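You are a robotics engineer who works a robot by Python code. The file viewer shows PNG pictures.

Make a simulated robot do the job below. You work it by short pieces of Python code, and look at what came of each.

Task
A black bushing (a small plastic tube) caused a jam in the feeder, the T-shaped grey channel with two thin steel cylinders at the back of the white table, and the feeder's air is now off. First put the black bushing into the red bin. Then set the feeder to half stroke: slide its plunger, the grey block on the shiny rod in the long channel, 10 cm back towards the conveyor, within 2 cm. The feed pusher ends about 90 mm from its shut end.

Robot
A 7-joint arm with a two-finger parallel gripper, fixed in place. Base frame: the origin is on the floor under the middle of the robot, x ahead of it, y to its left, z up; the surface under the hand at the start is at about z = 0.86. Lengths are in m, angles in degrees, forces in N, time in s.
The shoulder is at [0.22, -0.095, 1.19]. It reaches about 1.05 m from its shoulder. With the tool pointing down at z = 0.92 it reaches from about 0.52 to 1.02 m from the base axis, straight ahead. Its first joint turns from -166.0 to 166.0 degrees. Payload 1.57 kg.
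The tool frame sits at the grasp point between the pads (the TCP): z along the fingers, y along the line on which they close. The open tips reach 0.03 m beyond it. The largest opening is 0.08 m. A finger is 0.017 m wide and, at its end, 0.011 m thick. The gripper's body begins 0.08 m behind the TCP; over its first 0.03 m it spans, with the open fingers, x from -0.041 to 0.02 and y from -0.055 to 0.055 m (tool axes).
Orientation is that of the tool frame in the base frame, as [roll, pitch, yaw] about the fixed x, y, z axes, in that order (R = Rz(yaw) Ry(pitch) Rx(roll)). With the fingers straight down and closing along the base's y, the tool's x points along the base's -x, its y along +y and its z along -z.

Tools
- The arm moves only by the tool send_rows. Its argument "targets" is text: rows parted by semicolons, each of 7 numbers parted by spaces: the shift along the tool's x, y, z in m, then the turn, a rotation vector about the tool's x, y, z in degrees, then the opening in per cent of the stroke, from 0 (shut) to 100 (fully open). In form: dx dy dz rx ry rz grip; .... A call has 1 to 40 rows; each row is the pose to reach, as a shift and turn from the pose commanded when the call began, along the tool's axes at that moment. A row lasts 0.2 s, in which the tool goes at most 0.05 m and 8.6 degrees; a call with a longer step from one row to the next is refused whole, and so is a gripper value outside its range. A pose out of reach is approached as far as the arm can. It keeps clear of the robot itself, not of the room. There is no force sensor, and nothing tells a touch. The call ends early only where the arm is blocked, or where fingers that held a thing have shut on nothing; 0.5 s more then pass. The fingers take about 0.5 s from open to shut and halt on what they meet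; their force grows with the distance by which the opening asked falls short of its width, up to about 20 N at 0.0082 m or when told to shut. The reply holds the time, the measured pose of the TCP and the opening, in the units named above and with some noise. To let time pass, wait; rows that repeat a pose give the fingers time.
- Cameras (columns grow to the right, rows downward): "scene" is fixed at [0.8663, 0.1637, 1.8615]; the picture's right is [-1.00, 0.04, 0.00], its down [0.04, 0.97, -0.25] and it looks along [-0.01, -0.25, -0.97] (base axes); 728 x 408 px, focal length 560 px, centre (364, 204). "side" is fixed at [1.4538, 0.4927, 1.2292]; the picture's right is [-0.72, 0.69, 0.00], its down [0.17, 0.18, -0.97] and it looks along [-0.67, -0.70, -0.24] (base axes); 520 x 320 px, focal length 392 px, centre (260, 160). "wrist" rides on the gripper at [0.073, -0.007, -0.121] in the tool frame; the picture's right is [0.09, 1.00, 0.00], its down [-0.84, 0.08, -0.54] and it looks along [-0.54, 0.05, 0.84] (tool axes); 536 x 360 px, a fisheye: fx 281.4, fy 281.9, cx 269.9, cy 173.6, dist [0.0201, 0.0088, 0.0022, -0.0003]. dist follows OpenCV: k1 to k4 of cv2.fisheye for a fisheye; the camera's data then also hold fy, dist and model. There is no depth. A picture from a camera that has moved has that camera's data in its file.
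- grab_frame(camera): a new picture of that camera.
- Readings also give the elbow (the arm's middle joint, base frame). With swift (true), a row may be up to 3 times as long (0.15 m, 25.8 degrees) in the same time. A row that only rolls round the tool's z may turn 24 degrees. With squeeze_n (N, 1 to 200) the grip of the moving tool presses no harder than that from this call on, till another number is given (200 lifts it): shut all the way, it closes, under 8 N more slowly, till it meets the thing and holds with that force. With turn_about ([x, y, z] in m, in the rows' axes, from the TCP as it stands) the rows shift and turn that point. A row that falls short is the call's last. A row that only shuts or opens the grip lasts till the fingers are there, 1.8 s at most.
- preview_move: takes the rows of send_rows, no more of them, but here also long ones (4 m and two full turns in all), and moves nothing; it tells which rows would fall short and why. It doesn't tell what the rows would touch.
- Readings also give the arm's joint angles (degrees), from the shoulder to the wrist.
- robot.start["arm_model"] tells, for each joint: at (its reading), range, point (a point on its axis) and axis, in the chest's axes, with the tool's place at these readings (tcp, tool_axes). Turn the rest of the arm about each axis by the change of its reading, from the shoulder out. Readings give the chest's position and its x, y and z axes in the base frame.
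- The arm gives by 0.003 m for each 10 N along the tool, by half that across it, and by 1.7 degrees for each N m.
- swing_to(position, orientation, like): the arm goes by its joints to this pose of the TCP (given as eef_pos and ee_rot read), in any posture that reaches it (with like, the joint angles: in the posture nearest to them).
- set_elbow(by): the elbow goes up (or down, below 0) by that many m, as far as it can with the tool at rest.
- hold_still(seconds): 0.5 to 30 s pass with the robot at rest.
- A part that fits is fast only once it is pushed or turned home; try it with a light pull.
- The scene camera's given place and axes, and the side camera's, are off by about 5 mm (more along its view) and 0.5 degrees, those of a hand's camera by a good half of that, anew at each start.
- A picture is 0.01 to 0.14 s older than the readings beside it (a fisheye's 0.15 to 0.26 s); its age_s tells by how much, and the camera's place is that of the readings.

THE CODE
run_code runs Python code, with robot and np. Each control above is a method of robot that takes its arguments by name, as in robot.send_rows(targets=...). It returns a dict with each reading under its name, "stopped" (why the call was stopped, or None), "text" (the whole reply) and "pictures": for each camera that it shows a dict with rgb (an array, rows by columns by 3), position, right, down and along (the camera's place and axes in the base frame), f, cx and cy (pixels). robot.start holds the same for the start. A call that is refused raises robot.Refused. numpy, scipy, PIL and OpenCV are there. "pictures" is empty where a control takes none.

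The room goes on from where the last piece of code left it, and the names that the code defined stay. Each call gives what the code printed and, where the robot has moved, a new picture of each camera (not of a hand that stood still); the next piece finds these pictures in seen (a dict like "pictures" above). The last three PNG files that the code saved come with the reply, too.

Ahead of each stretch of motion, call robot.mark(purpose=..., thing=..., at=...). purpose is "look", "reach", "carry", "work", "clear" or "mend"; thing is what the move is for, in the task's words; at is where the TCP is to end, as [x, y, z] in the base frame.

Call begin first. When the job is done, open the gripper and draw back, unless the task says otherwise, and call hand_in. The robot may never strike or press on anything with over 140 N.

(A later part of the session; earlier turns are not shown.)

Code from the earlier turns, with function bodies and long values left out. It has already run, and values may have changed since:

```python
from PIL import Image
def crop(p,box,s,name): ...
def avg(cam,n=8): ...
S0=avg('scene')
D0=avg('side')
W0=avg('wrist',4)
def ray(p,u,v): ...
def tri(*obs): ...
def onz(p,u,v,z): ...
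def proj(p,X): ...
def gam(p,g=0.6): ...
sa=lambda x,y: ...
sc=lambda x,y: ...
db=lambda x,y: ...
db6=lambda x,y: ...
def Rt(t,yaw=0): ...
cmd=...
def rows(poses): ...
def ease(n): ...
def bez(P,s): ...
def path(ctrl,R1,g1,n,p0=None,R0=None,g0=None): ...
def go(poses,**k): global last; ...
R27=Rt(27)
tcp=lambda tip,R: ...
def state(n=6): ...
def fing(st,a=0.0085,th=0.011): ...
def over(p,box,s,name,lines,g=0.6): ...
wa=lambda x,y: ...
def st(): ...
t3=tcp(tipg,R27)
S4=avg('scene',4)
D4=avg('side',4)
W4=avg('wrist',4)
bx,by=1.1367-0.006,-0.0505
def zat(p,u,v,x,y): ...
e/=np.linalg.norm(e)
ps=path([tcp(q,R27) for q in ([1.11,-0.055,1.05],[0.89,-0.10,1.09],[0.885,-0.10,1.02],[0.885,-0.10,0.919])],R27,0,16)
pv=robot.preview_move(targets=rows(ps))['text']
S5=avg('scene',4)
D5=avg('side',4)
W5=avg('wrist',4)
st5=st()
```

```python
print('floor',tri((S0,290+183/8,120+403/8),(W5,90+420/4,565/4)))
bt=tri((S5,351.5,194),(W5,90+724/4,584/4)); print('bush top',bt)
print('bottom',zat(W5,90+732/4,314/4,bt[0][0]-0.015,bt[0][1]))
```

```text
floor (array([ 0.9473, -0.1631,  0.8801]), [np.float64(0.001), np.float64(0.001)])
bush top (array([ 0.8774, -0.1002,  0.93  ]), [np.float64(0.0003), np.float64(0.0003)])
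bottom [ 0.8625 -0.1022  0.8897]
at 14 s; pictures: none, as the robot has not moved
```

```python
p=cmd['p'].copy()
go([(p+[0,0,-0.004],R27,0),(p+[0,0,-0.007],R27,0),(p+[0,0,-0.0085],R27,0)])
robot.mark(purpose='clear',thing='black bushing',at=tcp([0.895,-0.098,0.99],R27).round(4).tolist())
go([(cmd['p'],R27,58)])
S6=avg('scene',8); D6=avg('side',8); W6=avg('wrist',4)
over(W6,(190,40,360,180),6,'a.png',[]); over(S6,(175,205,245,275),14,'b.png',[]); over(D6,(140,240,240,305),12,'c.png',[])
```

```text
time: 14.5
eef_pos: [0.871, -0.1003, 0.941]
ee_rot: [180.0, 27.2, 179.8]
width: 0.0291
joint angles: [0.6, 45.1, 0.2, 108.1, -4.0, -0.5, 3.8]
elbow: [0.5579, -0.0989, 1.467]
joints allow a turn about the tool's z of: [330.0, -340.0]
chest position: [0.2201, -0.0013, 1.1895]
chest axes: [[1.0, 0.0, -0.0008], [0.0, 1.0, 0.0005], [0.0008, -0.0005, 1.0]]
stopped None cmd [ 0.8714 -0.1     0.9372]
time: 15.5
eef_pos: [0.8704, -0.1008, 0.9382]
ee_rot: [180.0, 27.1, 179.8]
width: 0.0459
joint angles: [0.6, 45.4, 0.1, 108.0, -3.8, -0.8, 3.9]
elbow: [0.5585, -0.0976, 1.4659]
joints allow a turn about the tool's z of: [330.0, -340.0]
chest position: [0.2204, -0.0014, 1.1894]
chest axes: [[1.0, 0.0, -0.0011], [0.0, 1.0, 0.0006], [0.0011, -0.0006, 1.0]]
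stopped None cmd [ 0.8714 -0.1     0.9372]
at 16 s; pictures: scene, wrist, side, a.png, b.png, c.png
```

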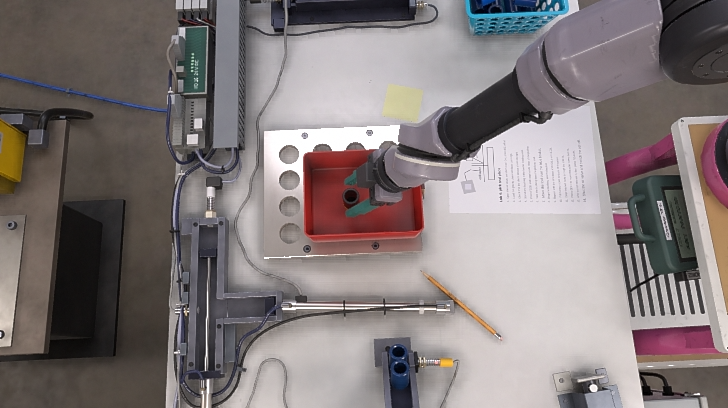

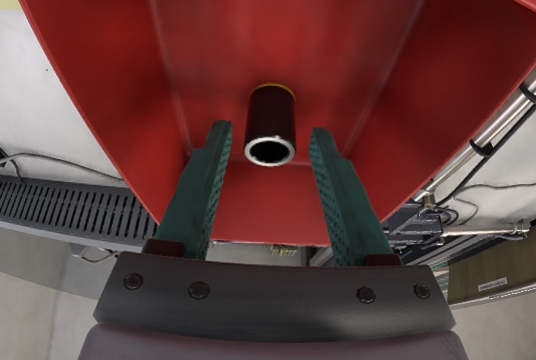

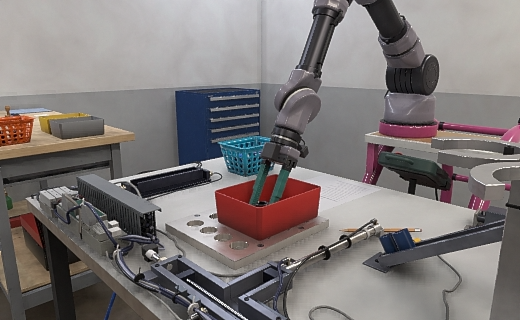

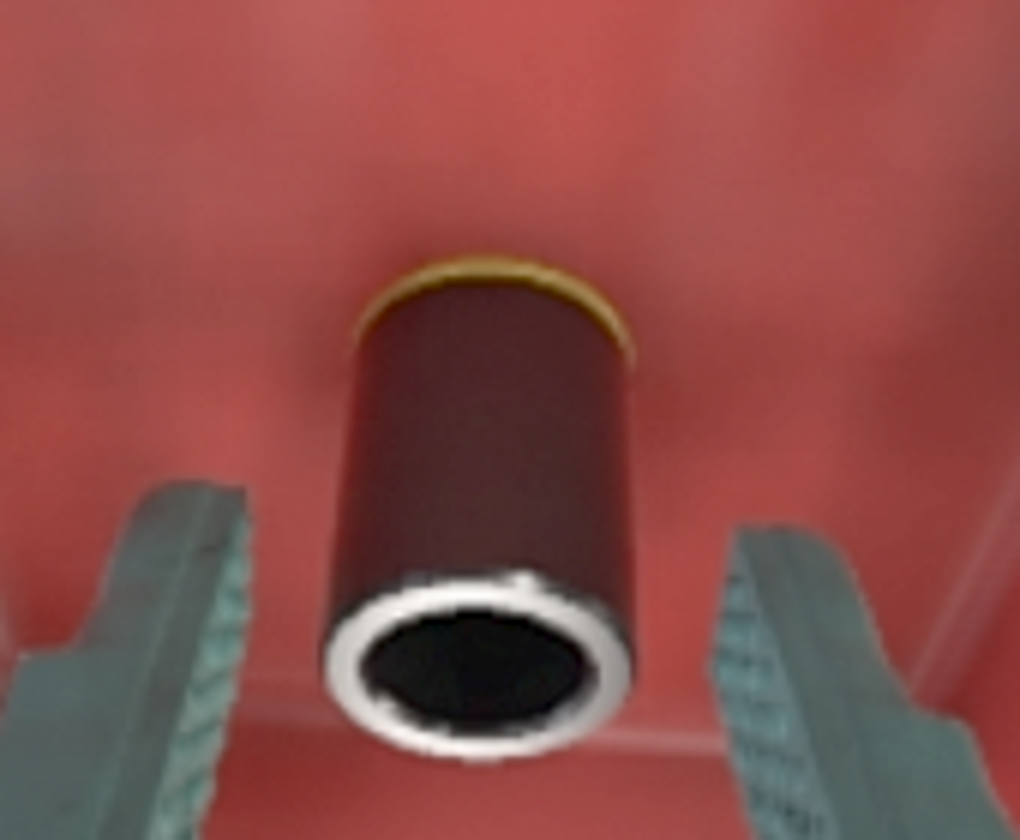

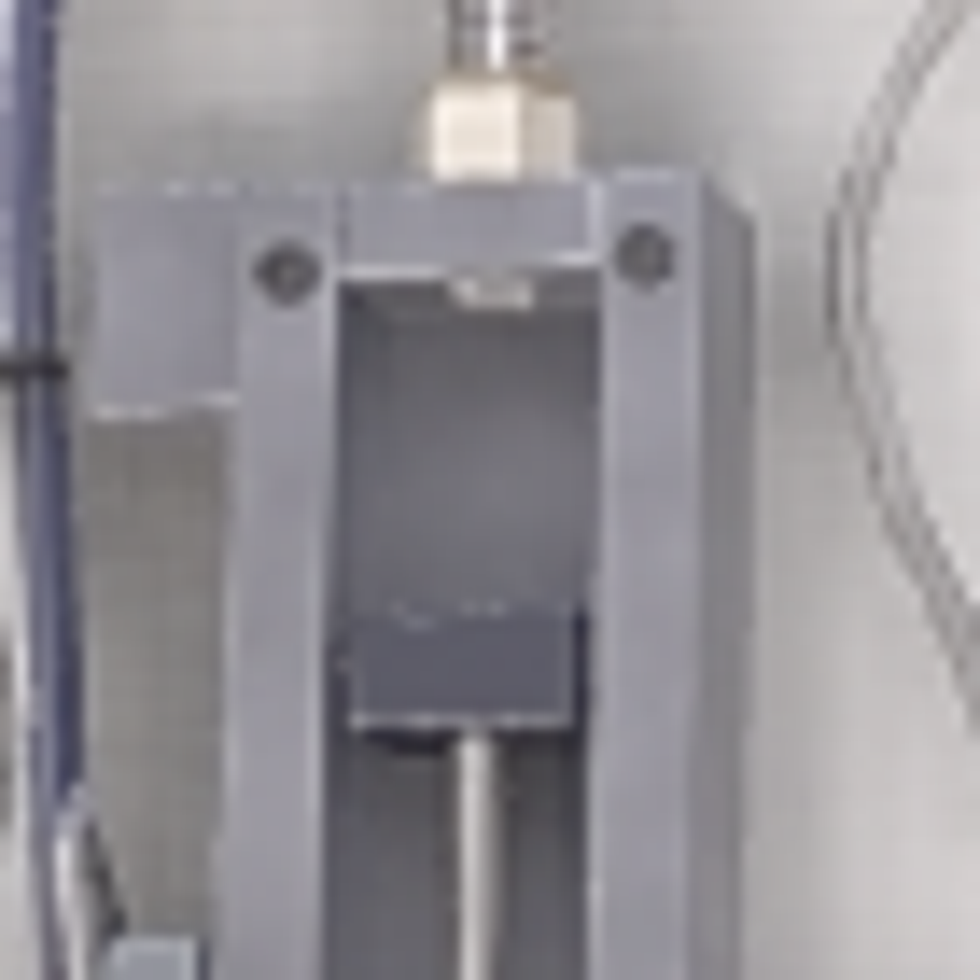

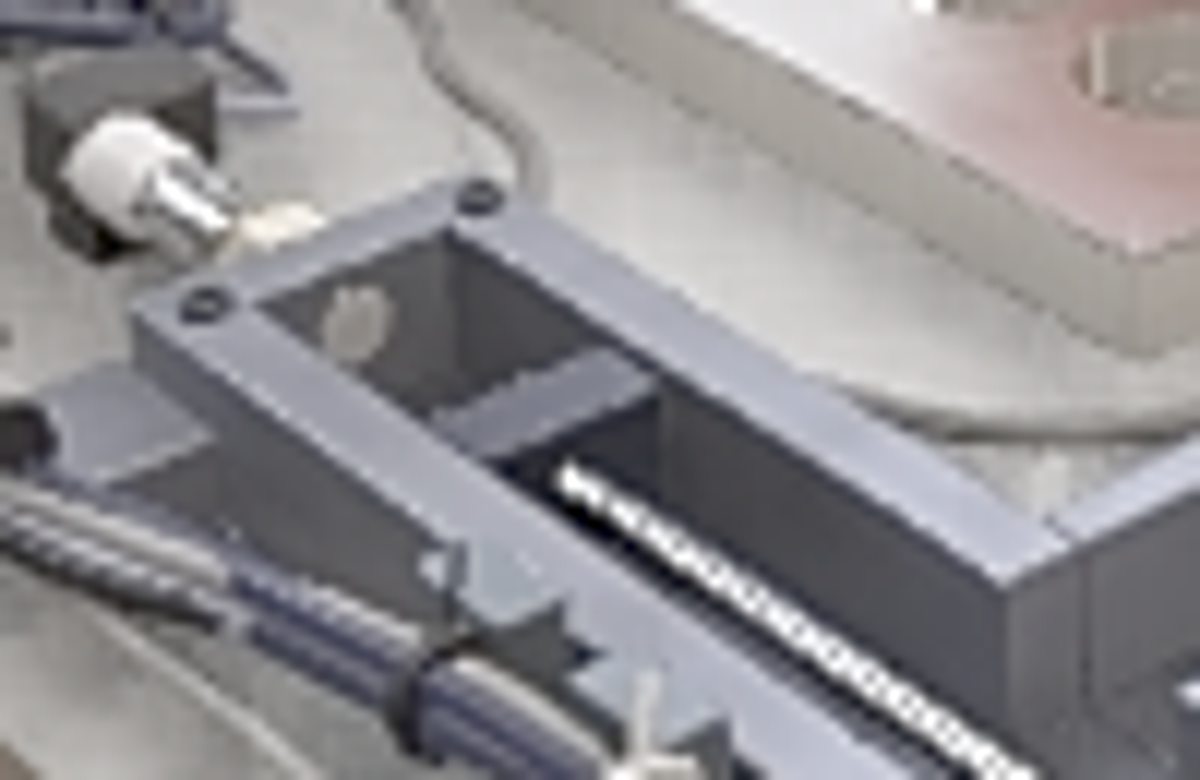

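```python
R29=Rt(29)
p=cmd['p'].copy()
up=[(p+d,R27,58) for d in (np.array([0,0,0.012]),np.array([0,0,0.032]),np.array([0.003,0.001,0.056]),np.array([0.010,0.002,0.0795]))]
tA=tcp([1.137,-0.0475,0.902],R29)
arc=path([tcp([0.92,-0.092,1.03],R29),tcp([1.10,-0.05,1.02],R29),tcp([1.125,-0.0475,0.95],R29),tA],R29,0,13,p0=up[-1][0],R0=R27,g0=58)
arc=[(q,R,max(0,58-12*(i+1))) for i,(q,R,g) in enumerate(arc)]
chk=[(tcp(q,R29),R29,0) for q in ([1.1425,-0.0475,0.876],[1.1425,0.07,0.874],[1.13,0.06,0.92])]
pv=robot.preview_move(targets=rows(up+arc+chk))['text']; print(pv)
for q,R,g in arc: print((q+0.03*R[:,2]).round(3),g)
assert 'every row' in pv
go(up)
robot.mark(purpose='reach',thing='feeder plunger',at=tcp([1.1425,-0.0475,0.876],R29).round(4).tolist())
go(arc)
S7=avg('scene'); D7=avg('side'); W7=avg('wrist'); st7=st()
over(W7,(190,60,360,170),8,'a.png',fing(st7)); over(D7,(145,230,210,285),16,'b.png',fing(st7)); over(S7,(180,205,240,265),16,'c.png',fing(st7))
```

```text
every row is in reach
[ 0.905 -0.096  0.999] 46
[ 0.922 -0.092  1.006] 34
[ 0.944 -0.087  1.01 ] 22
[ 0.968 -0.081  1.011] 10
[ 0.995 -0.075  1.009] 0
[ 1.022 -0.069  1.004] 0
[ 1.049 -0.063  0.996] 0
[ 1.075 -0.058  0.984] 0
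[ 1.097 -0.053  0.969] 0
[ 1.114 -0.05   0.952] 0
[ 1.126 -0.048  0.933] 0
[ 1.133 -0.048  0.916] 0
[ 1.137 -0.048  0.902] 0
time: 16.7
eef_pos: [0.8788, -0.0976, 1.0187]
ee_rot: [180.0, 27.1, 179.8]
width: 0.0459
joint angles: [0.9, 37.7, 1.0, 106.6, -6.3, 9.9, 1.0]
elbow: [0.5186, -0.0978, 1.5088]
joints allow a turn about the tool's z of: [250.0, -220.0]
chest position: [0.2204, -0.0013, 1.1894]
chest axes: [[1.0, 0.0, -0.0011], [0.0, 1.0, 0.0005], [0.0011, -0.0005, 1.0]]
stopped None cmd [ 0.8814 -0.098   1.0167]
time: 19.8
eef_pos: [1.1212, -0.0446, 0.9283]
ee_rot: [179.9, 28.7, 179.8]
width: 0.0
joint angles: [-4.0, 75.0, -1.0, 41.7, -12.3, 40.3, -4.9]
elbow: [0.6479, -0.0662, 1.2621]
joints allow a turn about the tool's z of: [200.0, -180.0]
chest position: [0.2206, -0.0012, 1.1893]
chest axes: [[1.0, 0.0, -0.0013], [0.0, 1.0, 0.0004], [0.0013, -0.0004, 1.0]]
stopped None cmd [ 1.1225 -0.0475  0.9282]
at 20 s; pictures: scene, wrist, side, a.png, b.png, c.png
```

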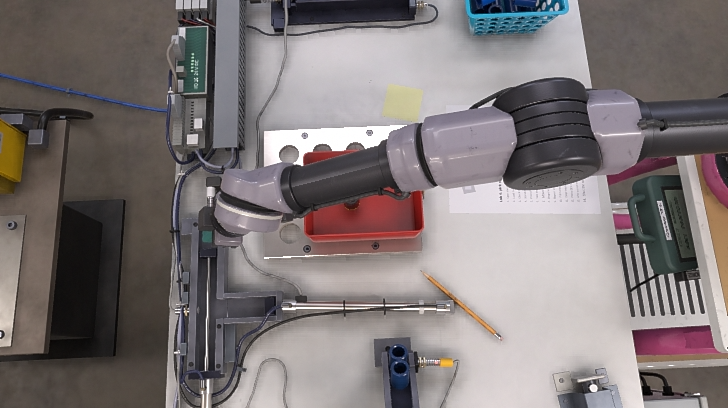

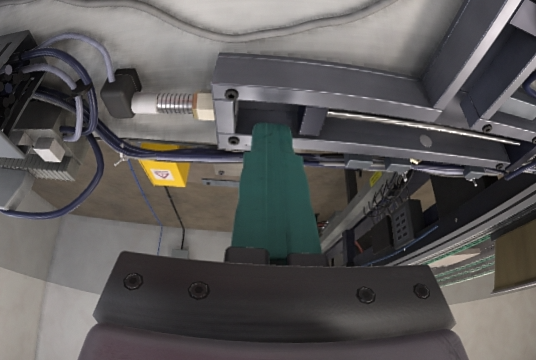

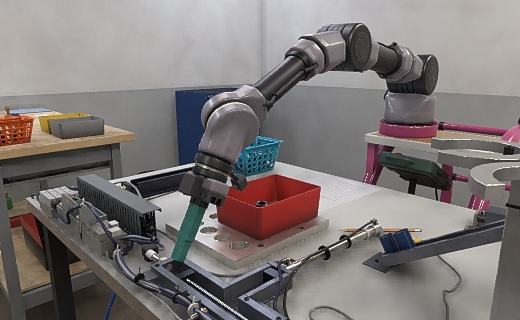

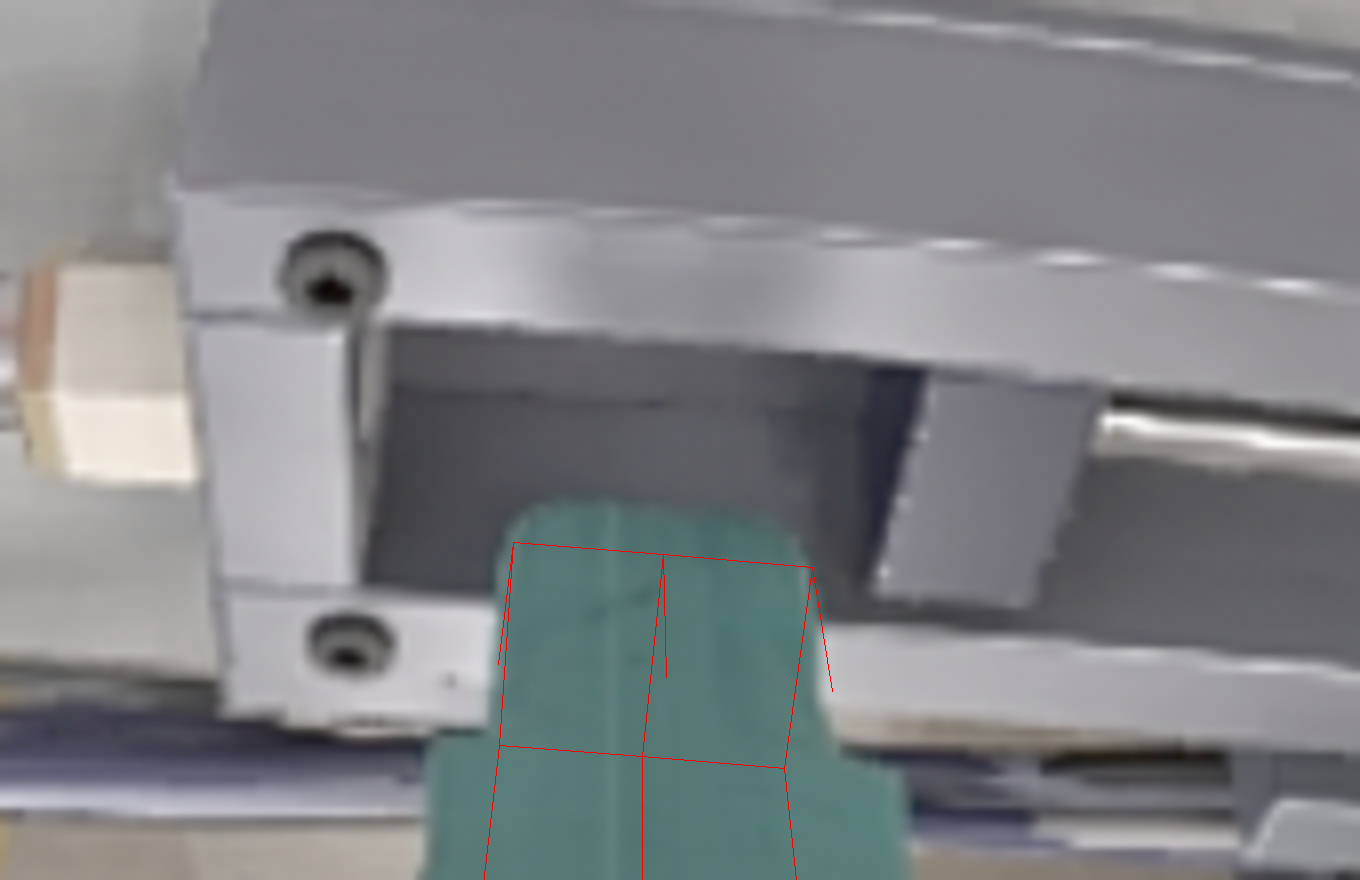

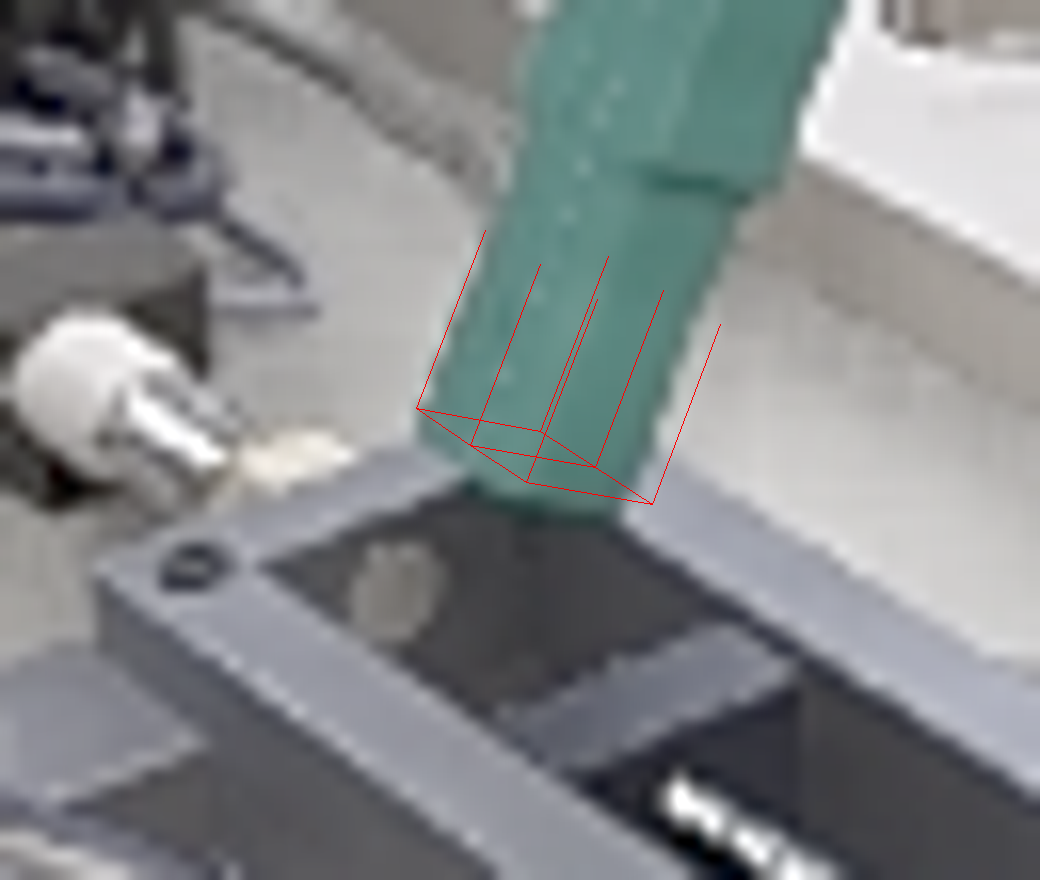

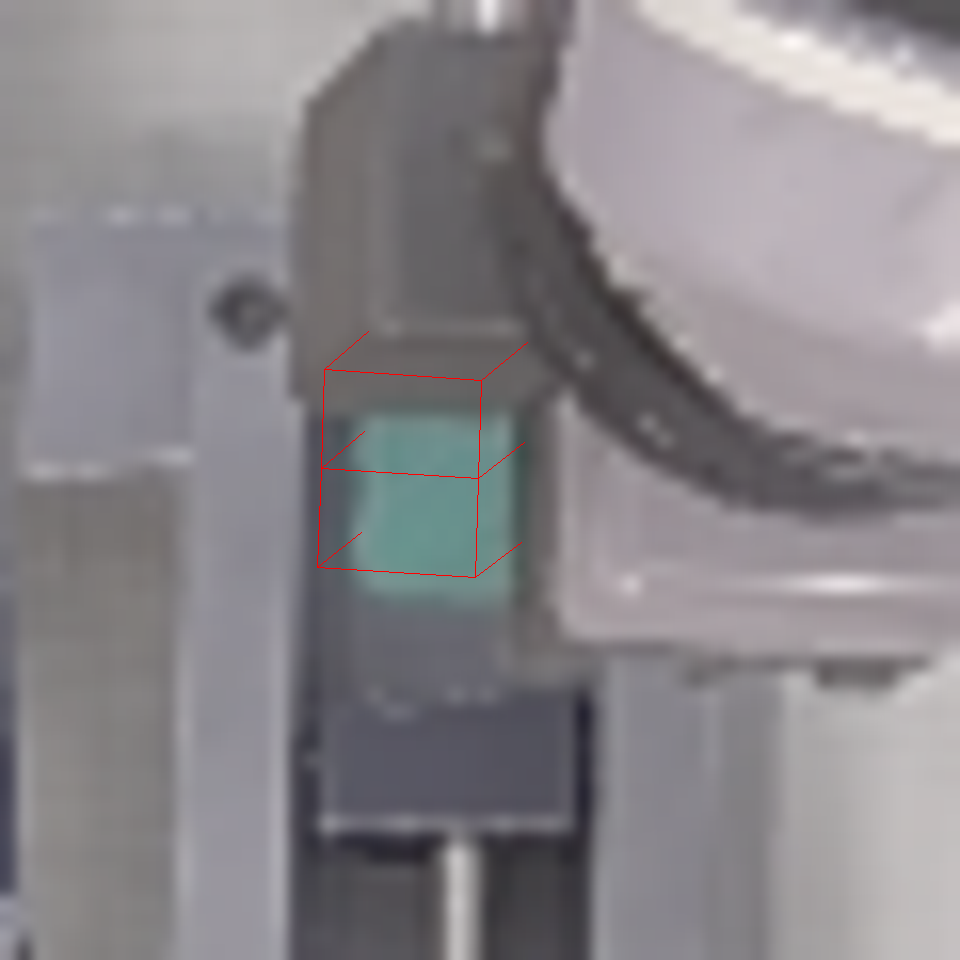

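```python
go(path([tcp([1.1428,-0.046,0.876],R29)],R29,0,4))
S8=avg('scene',4); D8=avg('side',4); W8=avg('wrist',4); st8=st()
over(W8,(190,60,360,180),8,'a.png',[]); over(D8,(145,230,210,285),16,'b.png',[]); over(S8,(180,205,240,265),16,'c.png',[])
```

```text
time: 20.9
eef_pos: [1.1272, -0.0426, 0.9008]
ee_rot: [179.9, 28.7, 179.8]
width: 0.0
joint angles: [-4.0, 79.4, -1.0, 36.1, -12.5, 41.6, -5.3]
elbow: [0.6518, -0.0662, 1.2338]
joints allow a turn about the tool's z of: [200.0, -180.0]
chest position: [0.2206, -0.0012, 1.1893]
chest axes: [[1.0, 0.0, -0.0013], [0.0, 1.0, 0.0004], [0.0013, -0.0004, 1.0]]
stopped None cmd [ 1.1283 -0.046   0.9022]
at 21 s; pictures: scene, wrist, side, a.png, b.png, c.png
```

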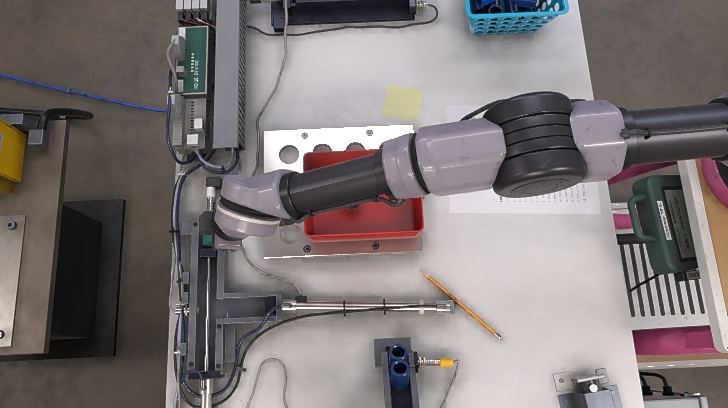

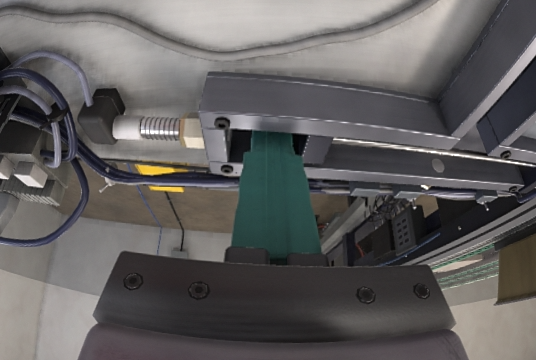

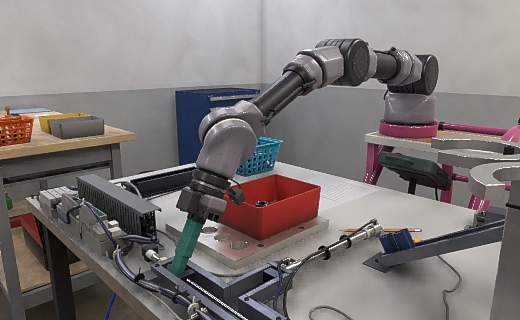

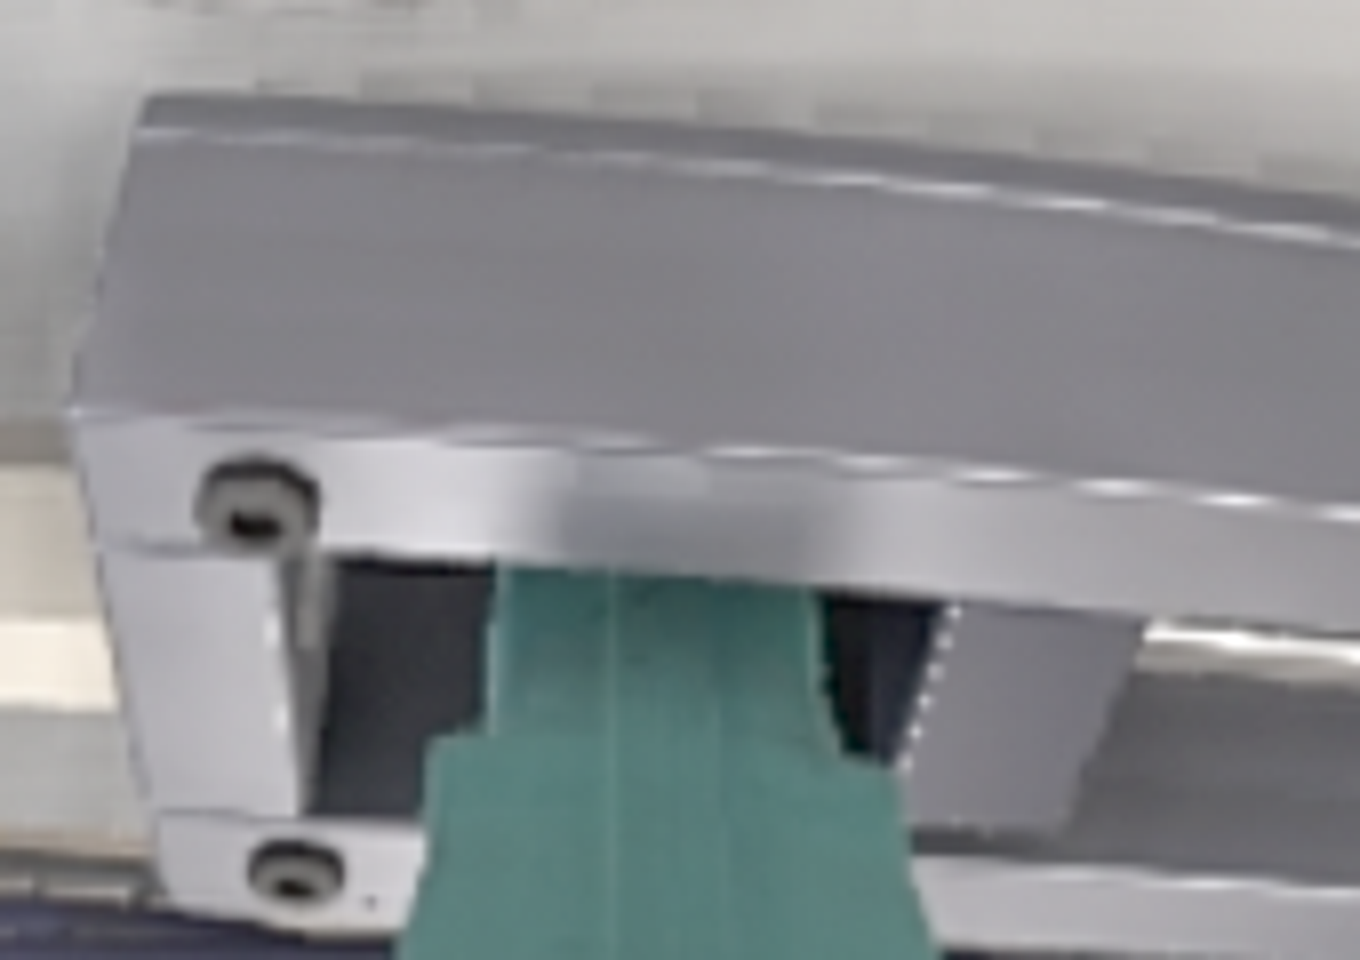

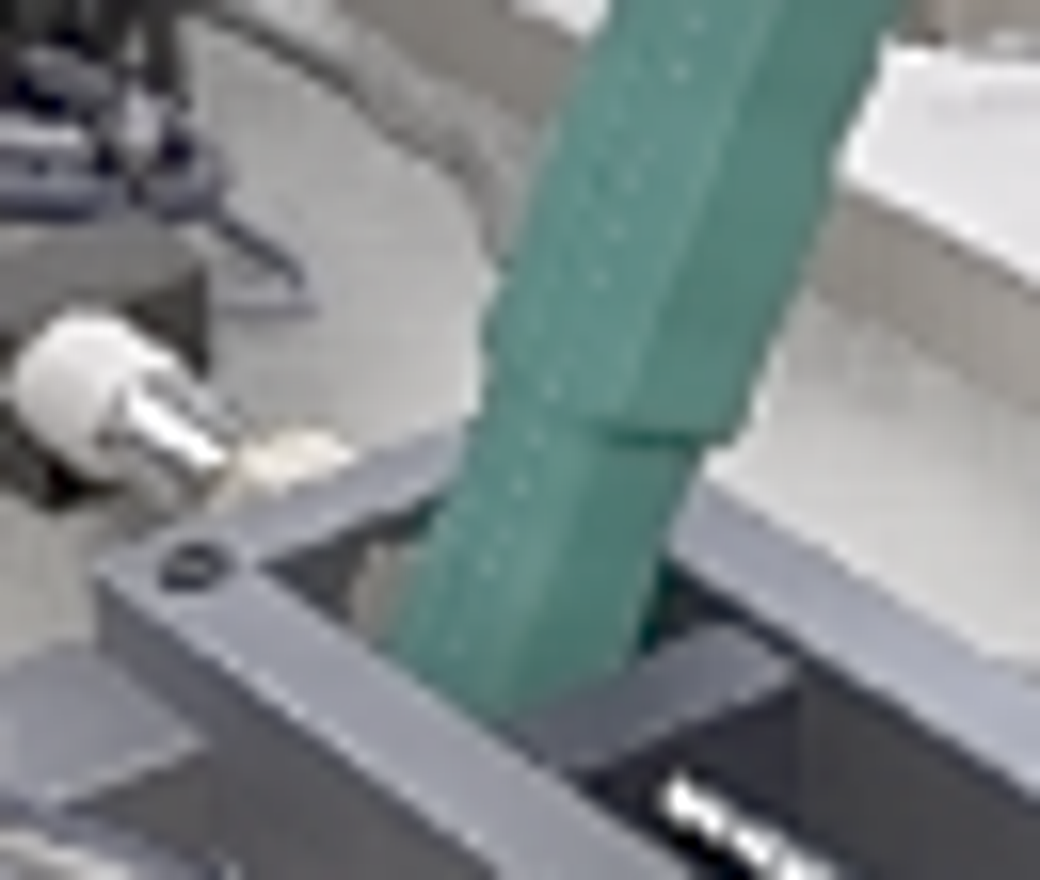

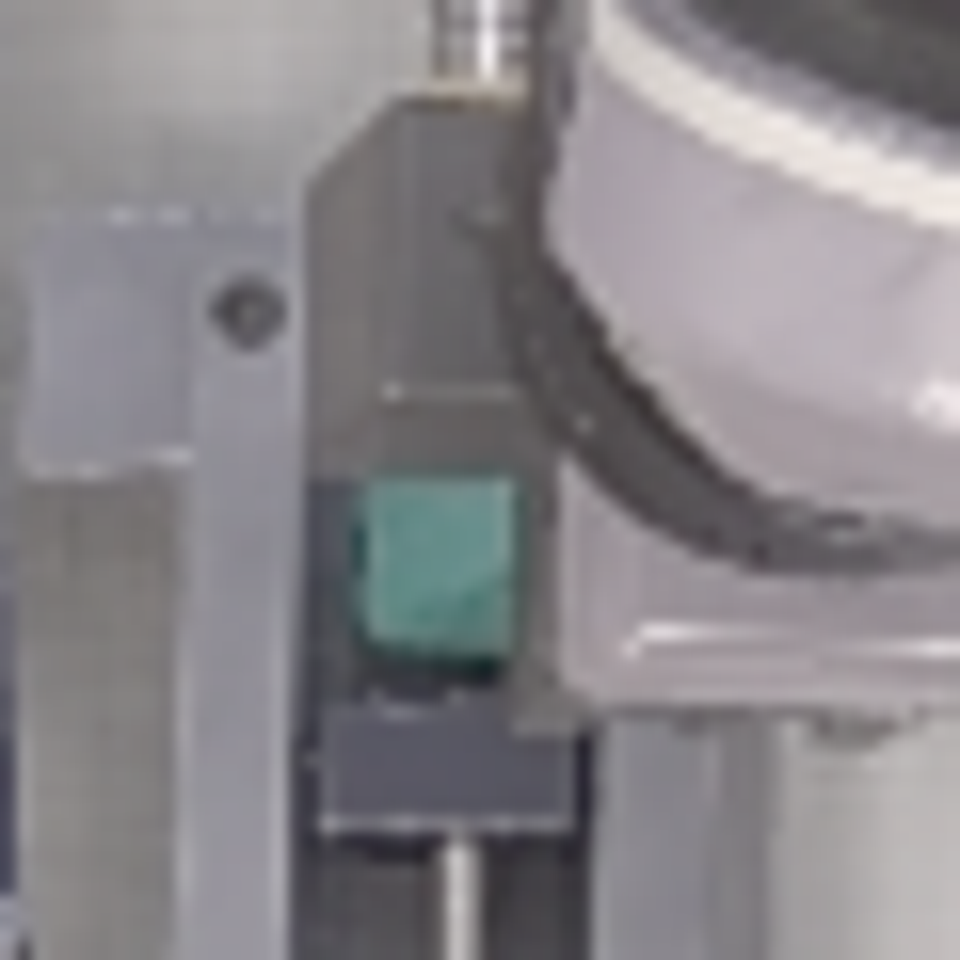

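```python
robot.mark(purpose='work',thing='feeder plunger',at=tcp([1.1425,0.060,0.876],R29).round(4).tolist())
go([(tcp([1.1428,y,0.876],R29),R29,0) for y in (-0.042,-0.038,-0.034,-0.031)])
S9=avg('scene',4); D9=avg('side',4); W9=avg('wrist',4)
over(W9,(160,60,360,180),7,'a.png',[]); over(S9,(180,205,240,275),14,'c.png',[])
```

```text
time: 22.2
eef_pos: [1.1279, -0.0324, 0.9024]
ee_rot: [-179.9, 28.8, 179.8]
width: 0.0
joint angles: [-5.1, 79.4, -1.7, 36.0, -12.7, 41.8, -4.1]
elbow: [0.6515, -0.056, 1.2327]
joints allow a turn about the tool's z of: [200.0, -180.0]
chest position: [0.2206, -0.0014, 1.1893]
chest axes: [[1.0, -0.0001, -0.0013], [0.0001, 1.0, 0.0005], [0.0013, -0.0005, 1.0]]
stopped None cmd [ 1.1283 -0.031   0.9022]
at 22 s; pictures: scene, wrist, side, a.png, c.png
```

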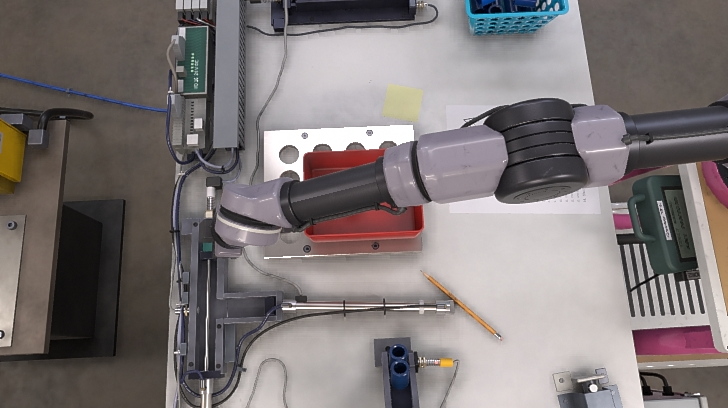

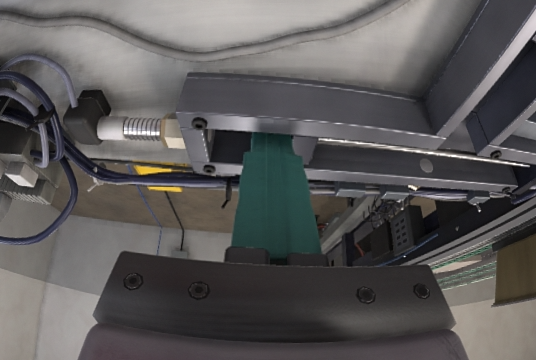

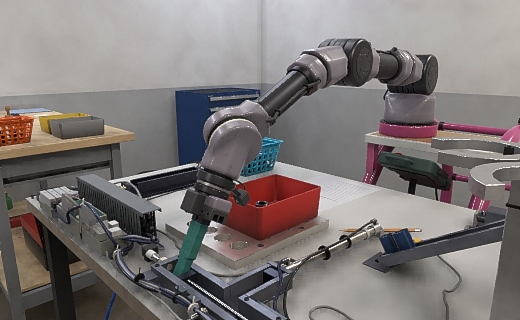

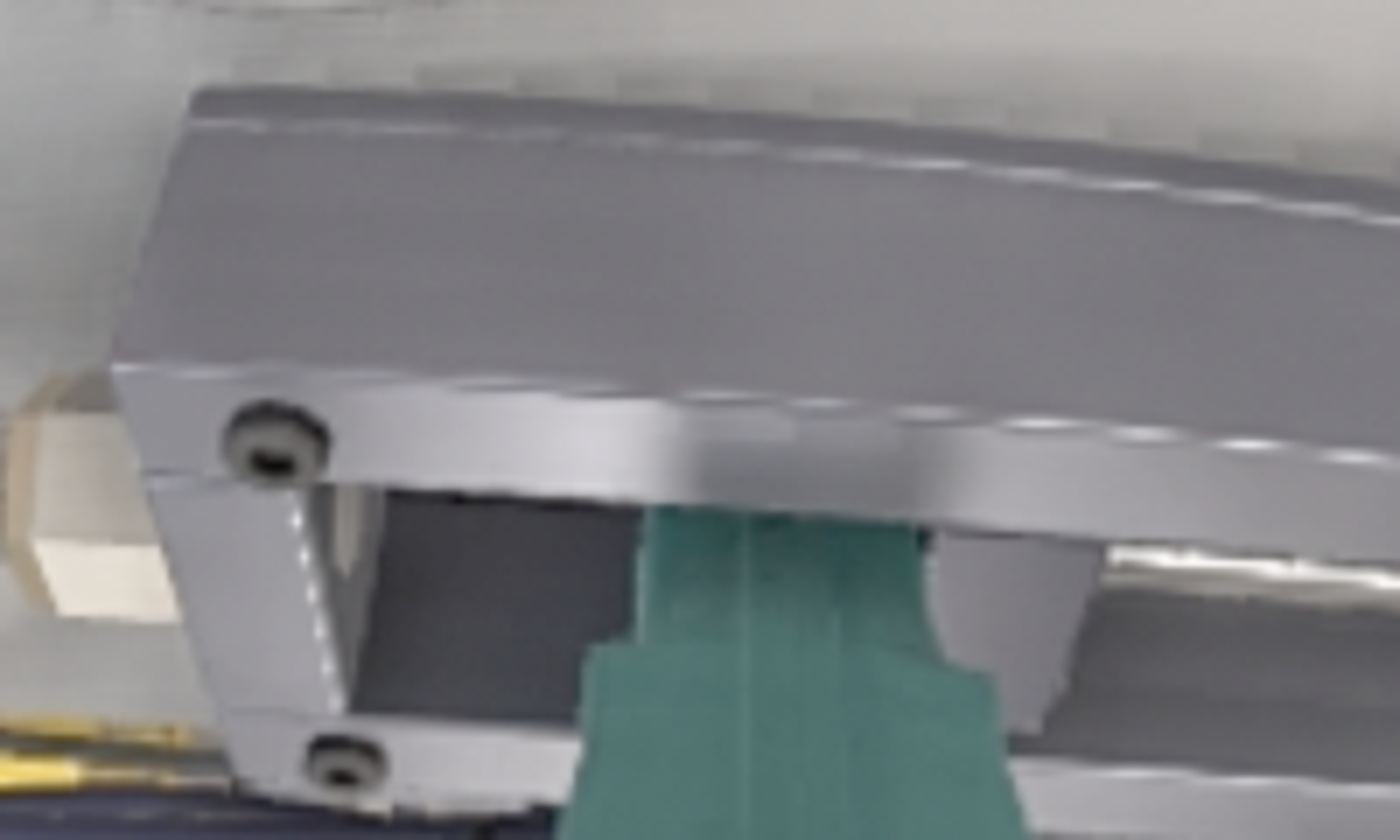

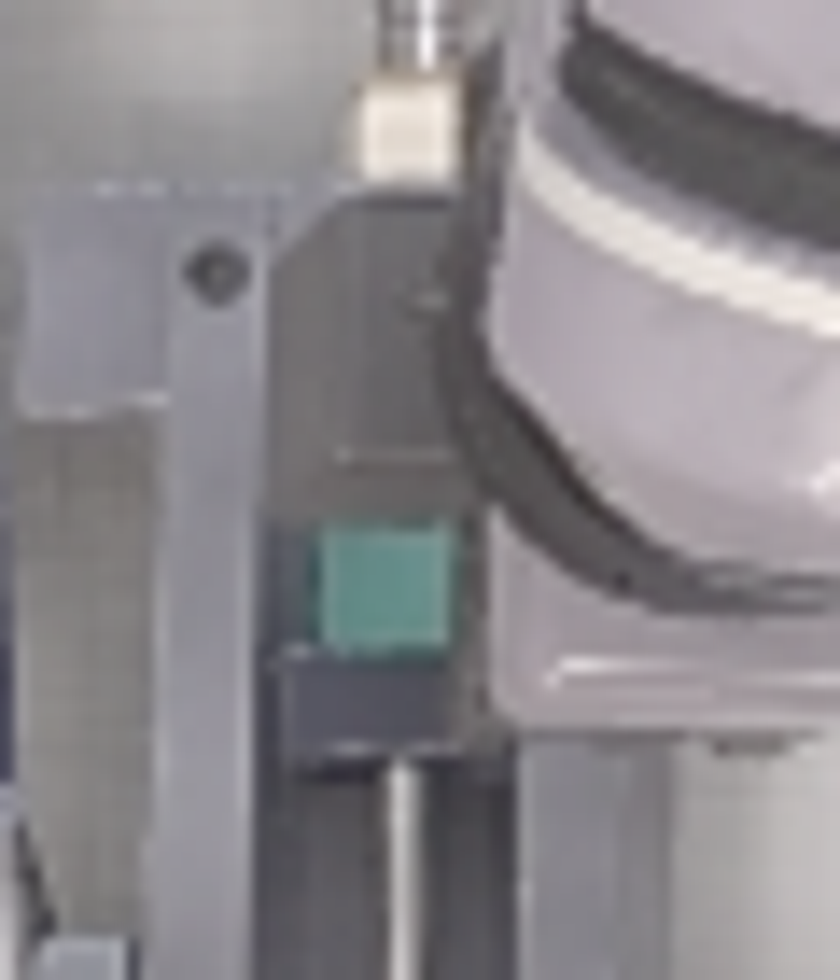

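```python
go([(tcp([1.1428,y,0.876],R29),R29,0) for y in (-0.026,-0.021)])
lag=cmd['p'][1]-last['eef_pos'][1]; print('lag',lag)
if lag<0.0045 and not last['stopped']:
    go(path([tcp([1.1425,0.063,0.876],R29)],R29,0,12))
S10=avg('scene',6); D10=avg('side',6); W10=avg('wrist',4)
over(W10,(160,60,400,200),6,'a.png',[]); over(D10,(140,230,300,320),8,'b.png',[]); over(S10,(170,205,270,390),6,'c.png',[])
```

```text
time: 23.2
eef_pos: [1.1261, -0.0212, 0.902]
ee_rot: [-179.8, 28.7, 179.7]
width: 0.0
joint angles: [-6.0, 79.7, -2.2, 35.3, -12.9, 42.4, -3.3]
elbow: [0.652, -0.0526, 1.2292]
joints allow a turn about the tool's z of: [200.0, -180.0]
chest position: [0.2206, -0.0015, 1.1893]
chest axes: [[1.0, -0.0001, -0.0013], [0.0001, 1.0, 0.0006], [0.0013, -0.0006, 1.0]]
stopped None cmd [ 1.1283 -0.021   0.9022]
lag 0.0001999999999999988
time: 26.2
eef_pos: [1.1257, 0.0628, 0.9028]
ee_rot: [-179.6, 28.9, 179.9]
width: 0.0
joint angles: [-12.5, 84.0, -5.5, 26.2, -14.6, 48.4, 1.8]
elbow: [0.6469, -0.0044, 1.1945]
joints allow a turn about the tool's z of: [180.0, -180.0]
chest position: [0.2206, -0.0011, 1.1893]
chest axes: [[1.0, 0.0001, -0.0013], [-0.0001, 1.0, 0.0004], [0.0013, -0.0004, 1.0]]
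stopped None cmd [1.128  0.063  0.9022]
at 26 s; pictures: scene, wrist, side, a.png, b.png, c.png
```

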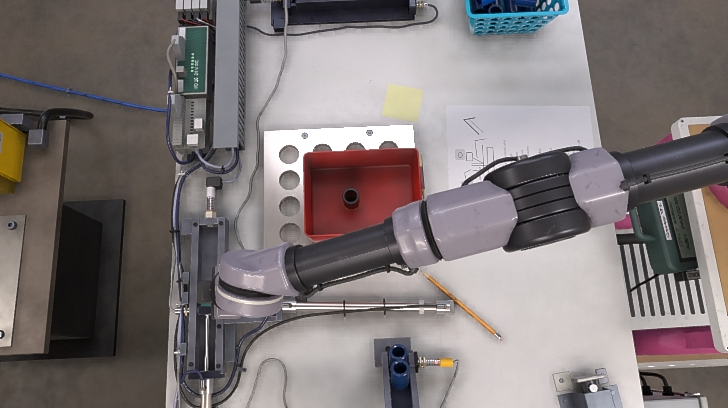

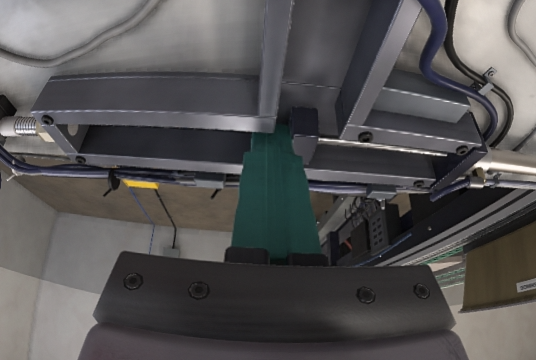

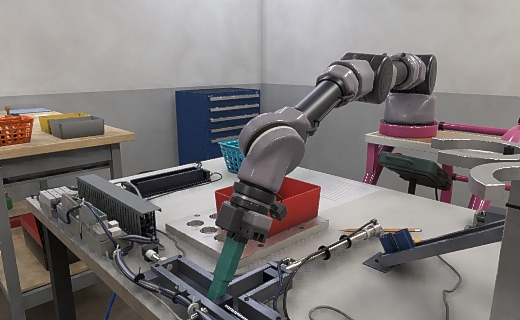

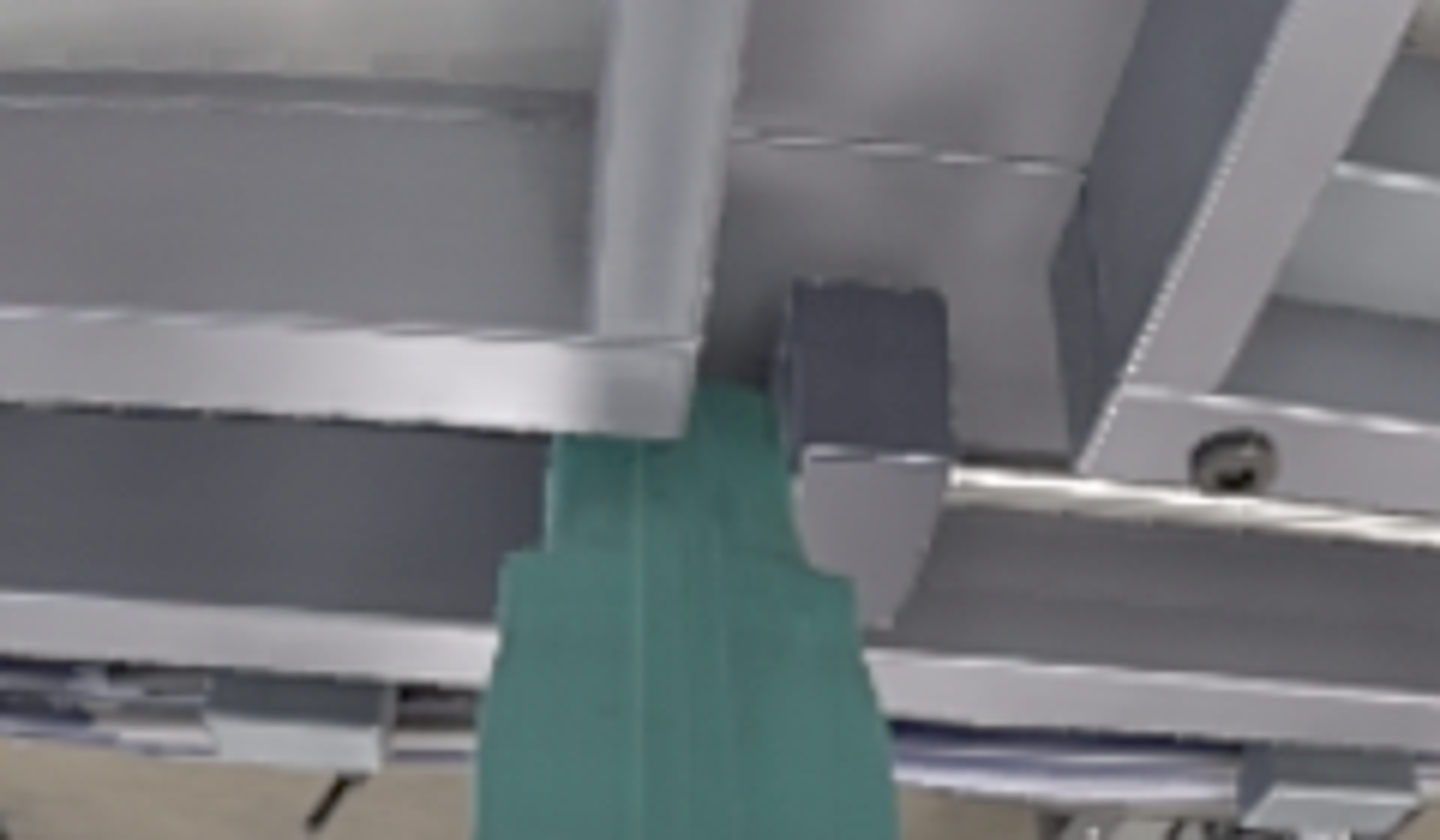

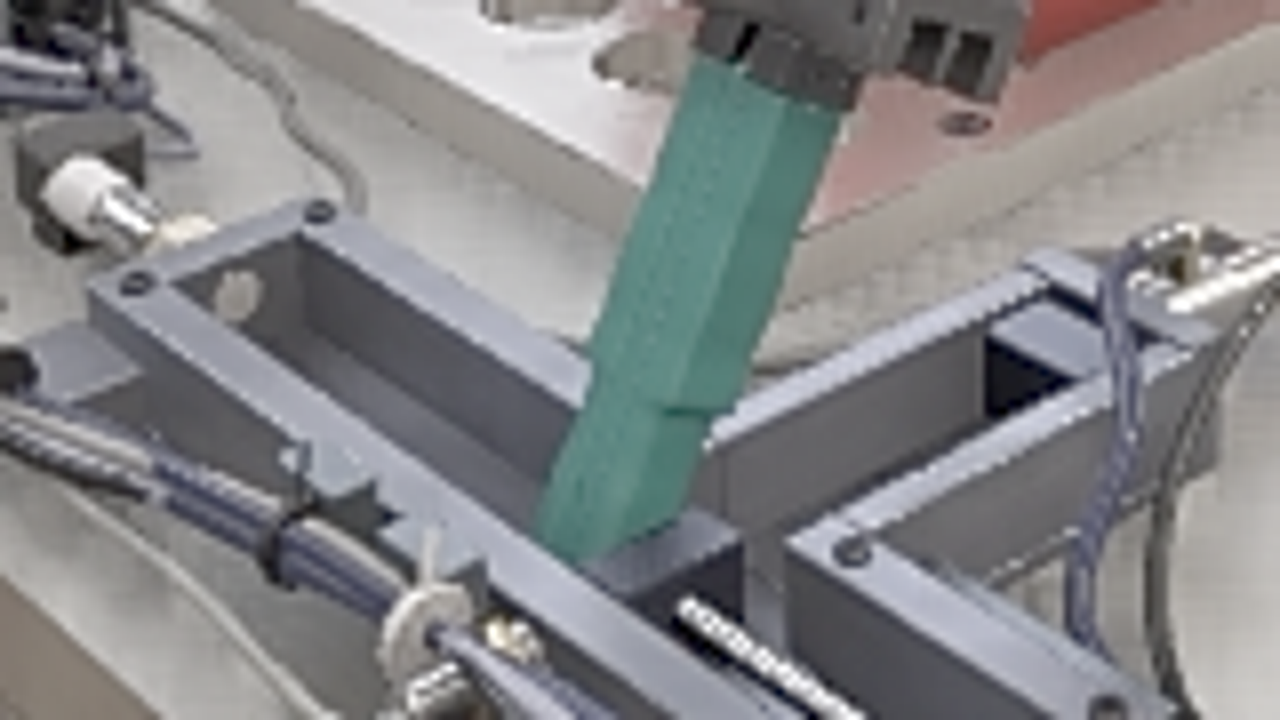

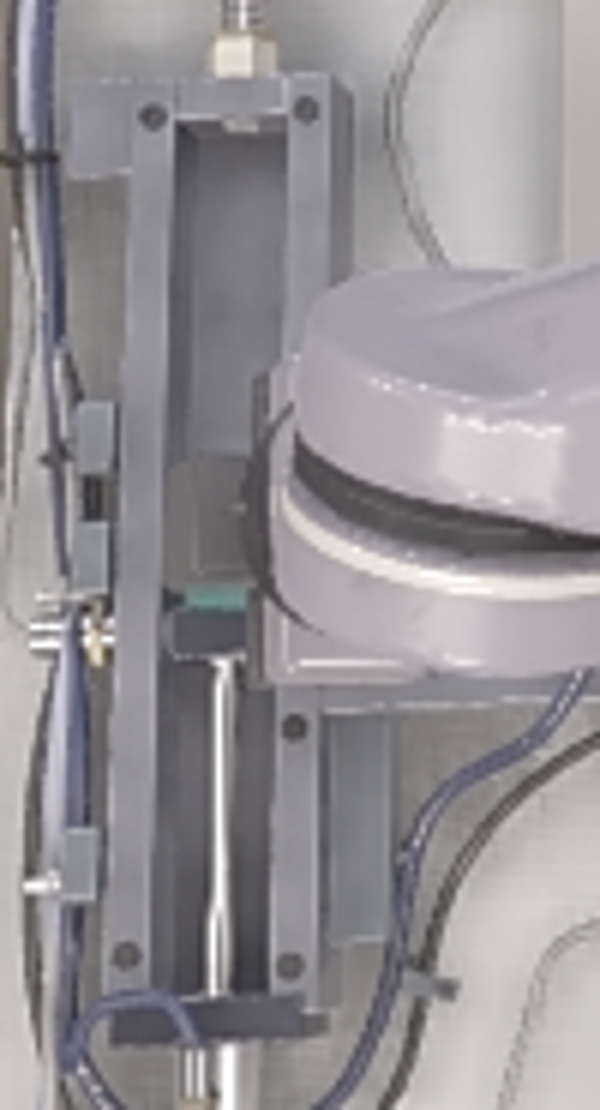

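```python
a=onz(*sa(478,728),0.885); b=onz(S10,170+224/6,205+659/6,0.885); print(a,b,b-a, 'to end',onz(*sc(330,812),0.885)-b)
a=onz(*db(660,378),0.885); b=onz(D10,140+742/8,230+538/8,0.885); print(a,b,b-a)
```

```text
[ 1.1319 -0.0078  0.885 ] [1.1319 0.0922 0.885 ] [0.  0.1 0. ] to end [-0.001   0.0932  0.    ]
[ 1.1231 -0.0145  0.885 ] [1.1246 0.0868 0.885 ] [0.0015 0.1013 0.    ]
at 26 s; pictures: none, as the robot has not moved
```

```python
out=[(tcp(q,R29),R29,0) for q in ([1.142,0.057,0.880],[1.139,0.053,0.893],[1.132,0.051,0.914])]
tE=tcp([1.00,0.04,1.07],R29)
back=path([tcp([1.105,0.048,0.99],R29),tE],R29,100,7,p0=out[-1][0],R0=R29,g0=0)
pv=robot.preview_move(targets=rows(out+back))['text']; print(pv); assert 'every row' in pv
robot.mark(purpose='clear',thing='feeder plunger',at=tE.round(4).tolist())
go(out+back)
import time; time.sleep(2)
S11=avg('scene',6); D11=avg('side',6)
over(D11,(120,160,340,320),6,'b.png',[]); over(S11,(170,205,270,390),6,'c.png',[])
Image.fromarray(np.hstack([S0['rgb'],S11['rgb']])).save('a.png')
```

```text
every row is in reach
time: 29.0
eef_pos: [0.9846, 0.0419, 1.0969]
ee_rot: [179.8, 28.8, -179.9]
width: 0.0795
joint angles: [-15.3, 43.4, -5.7, 80.9, -11.9, 32.0, 6.7]
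elbow: [0.54, -0.0094, 1.4772]
joints allow a turn about the tool's z of: [220.0, -210.0]
chest position: [0.2205, -0.0009, 1.1894]
chest axes: [[1.0, 0.0, -0.0011], [0.0, 1.0, 0.0002], [0.0011, -0.0002, 1.0]]
stopped None cmd [0.9855 0.04   1.0962]
at 29 s; pictures: scene, wrist, side, b.png, c.png, a.png
```

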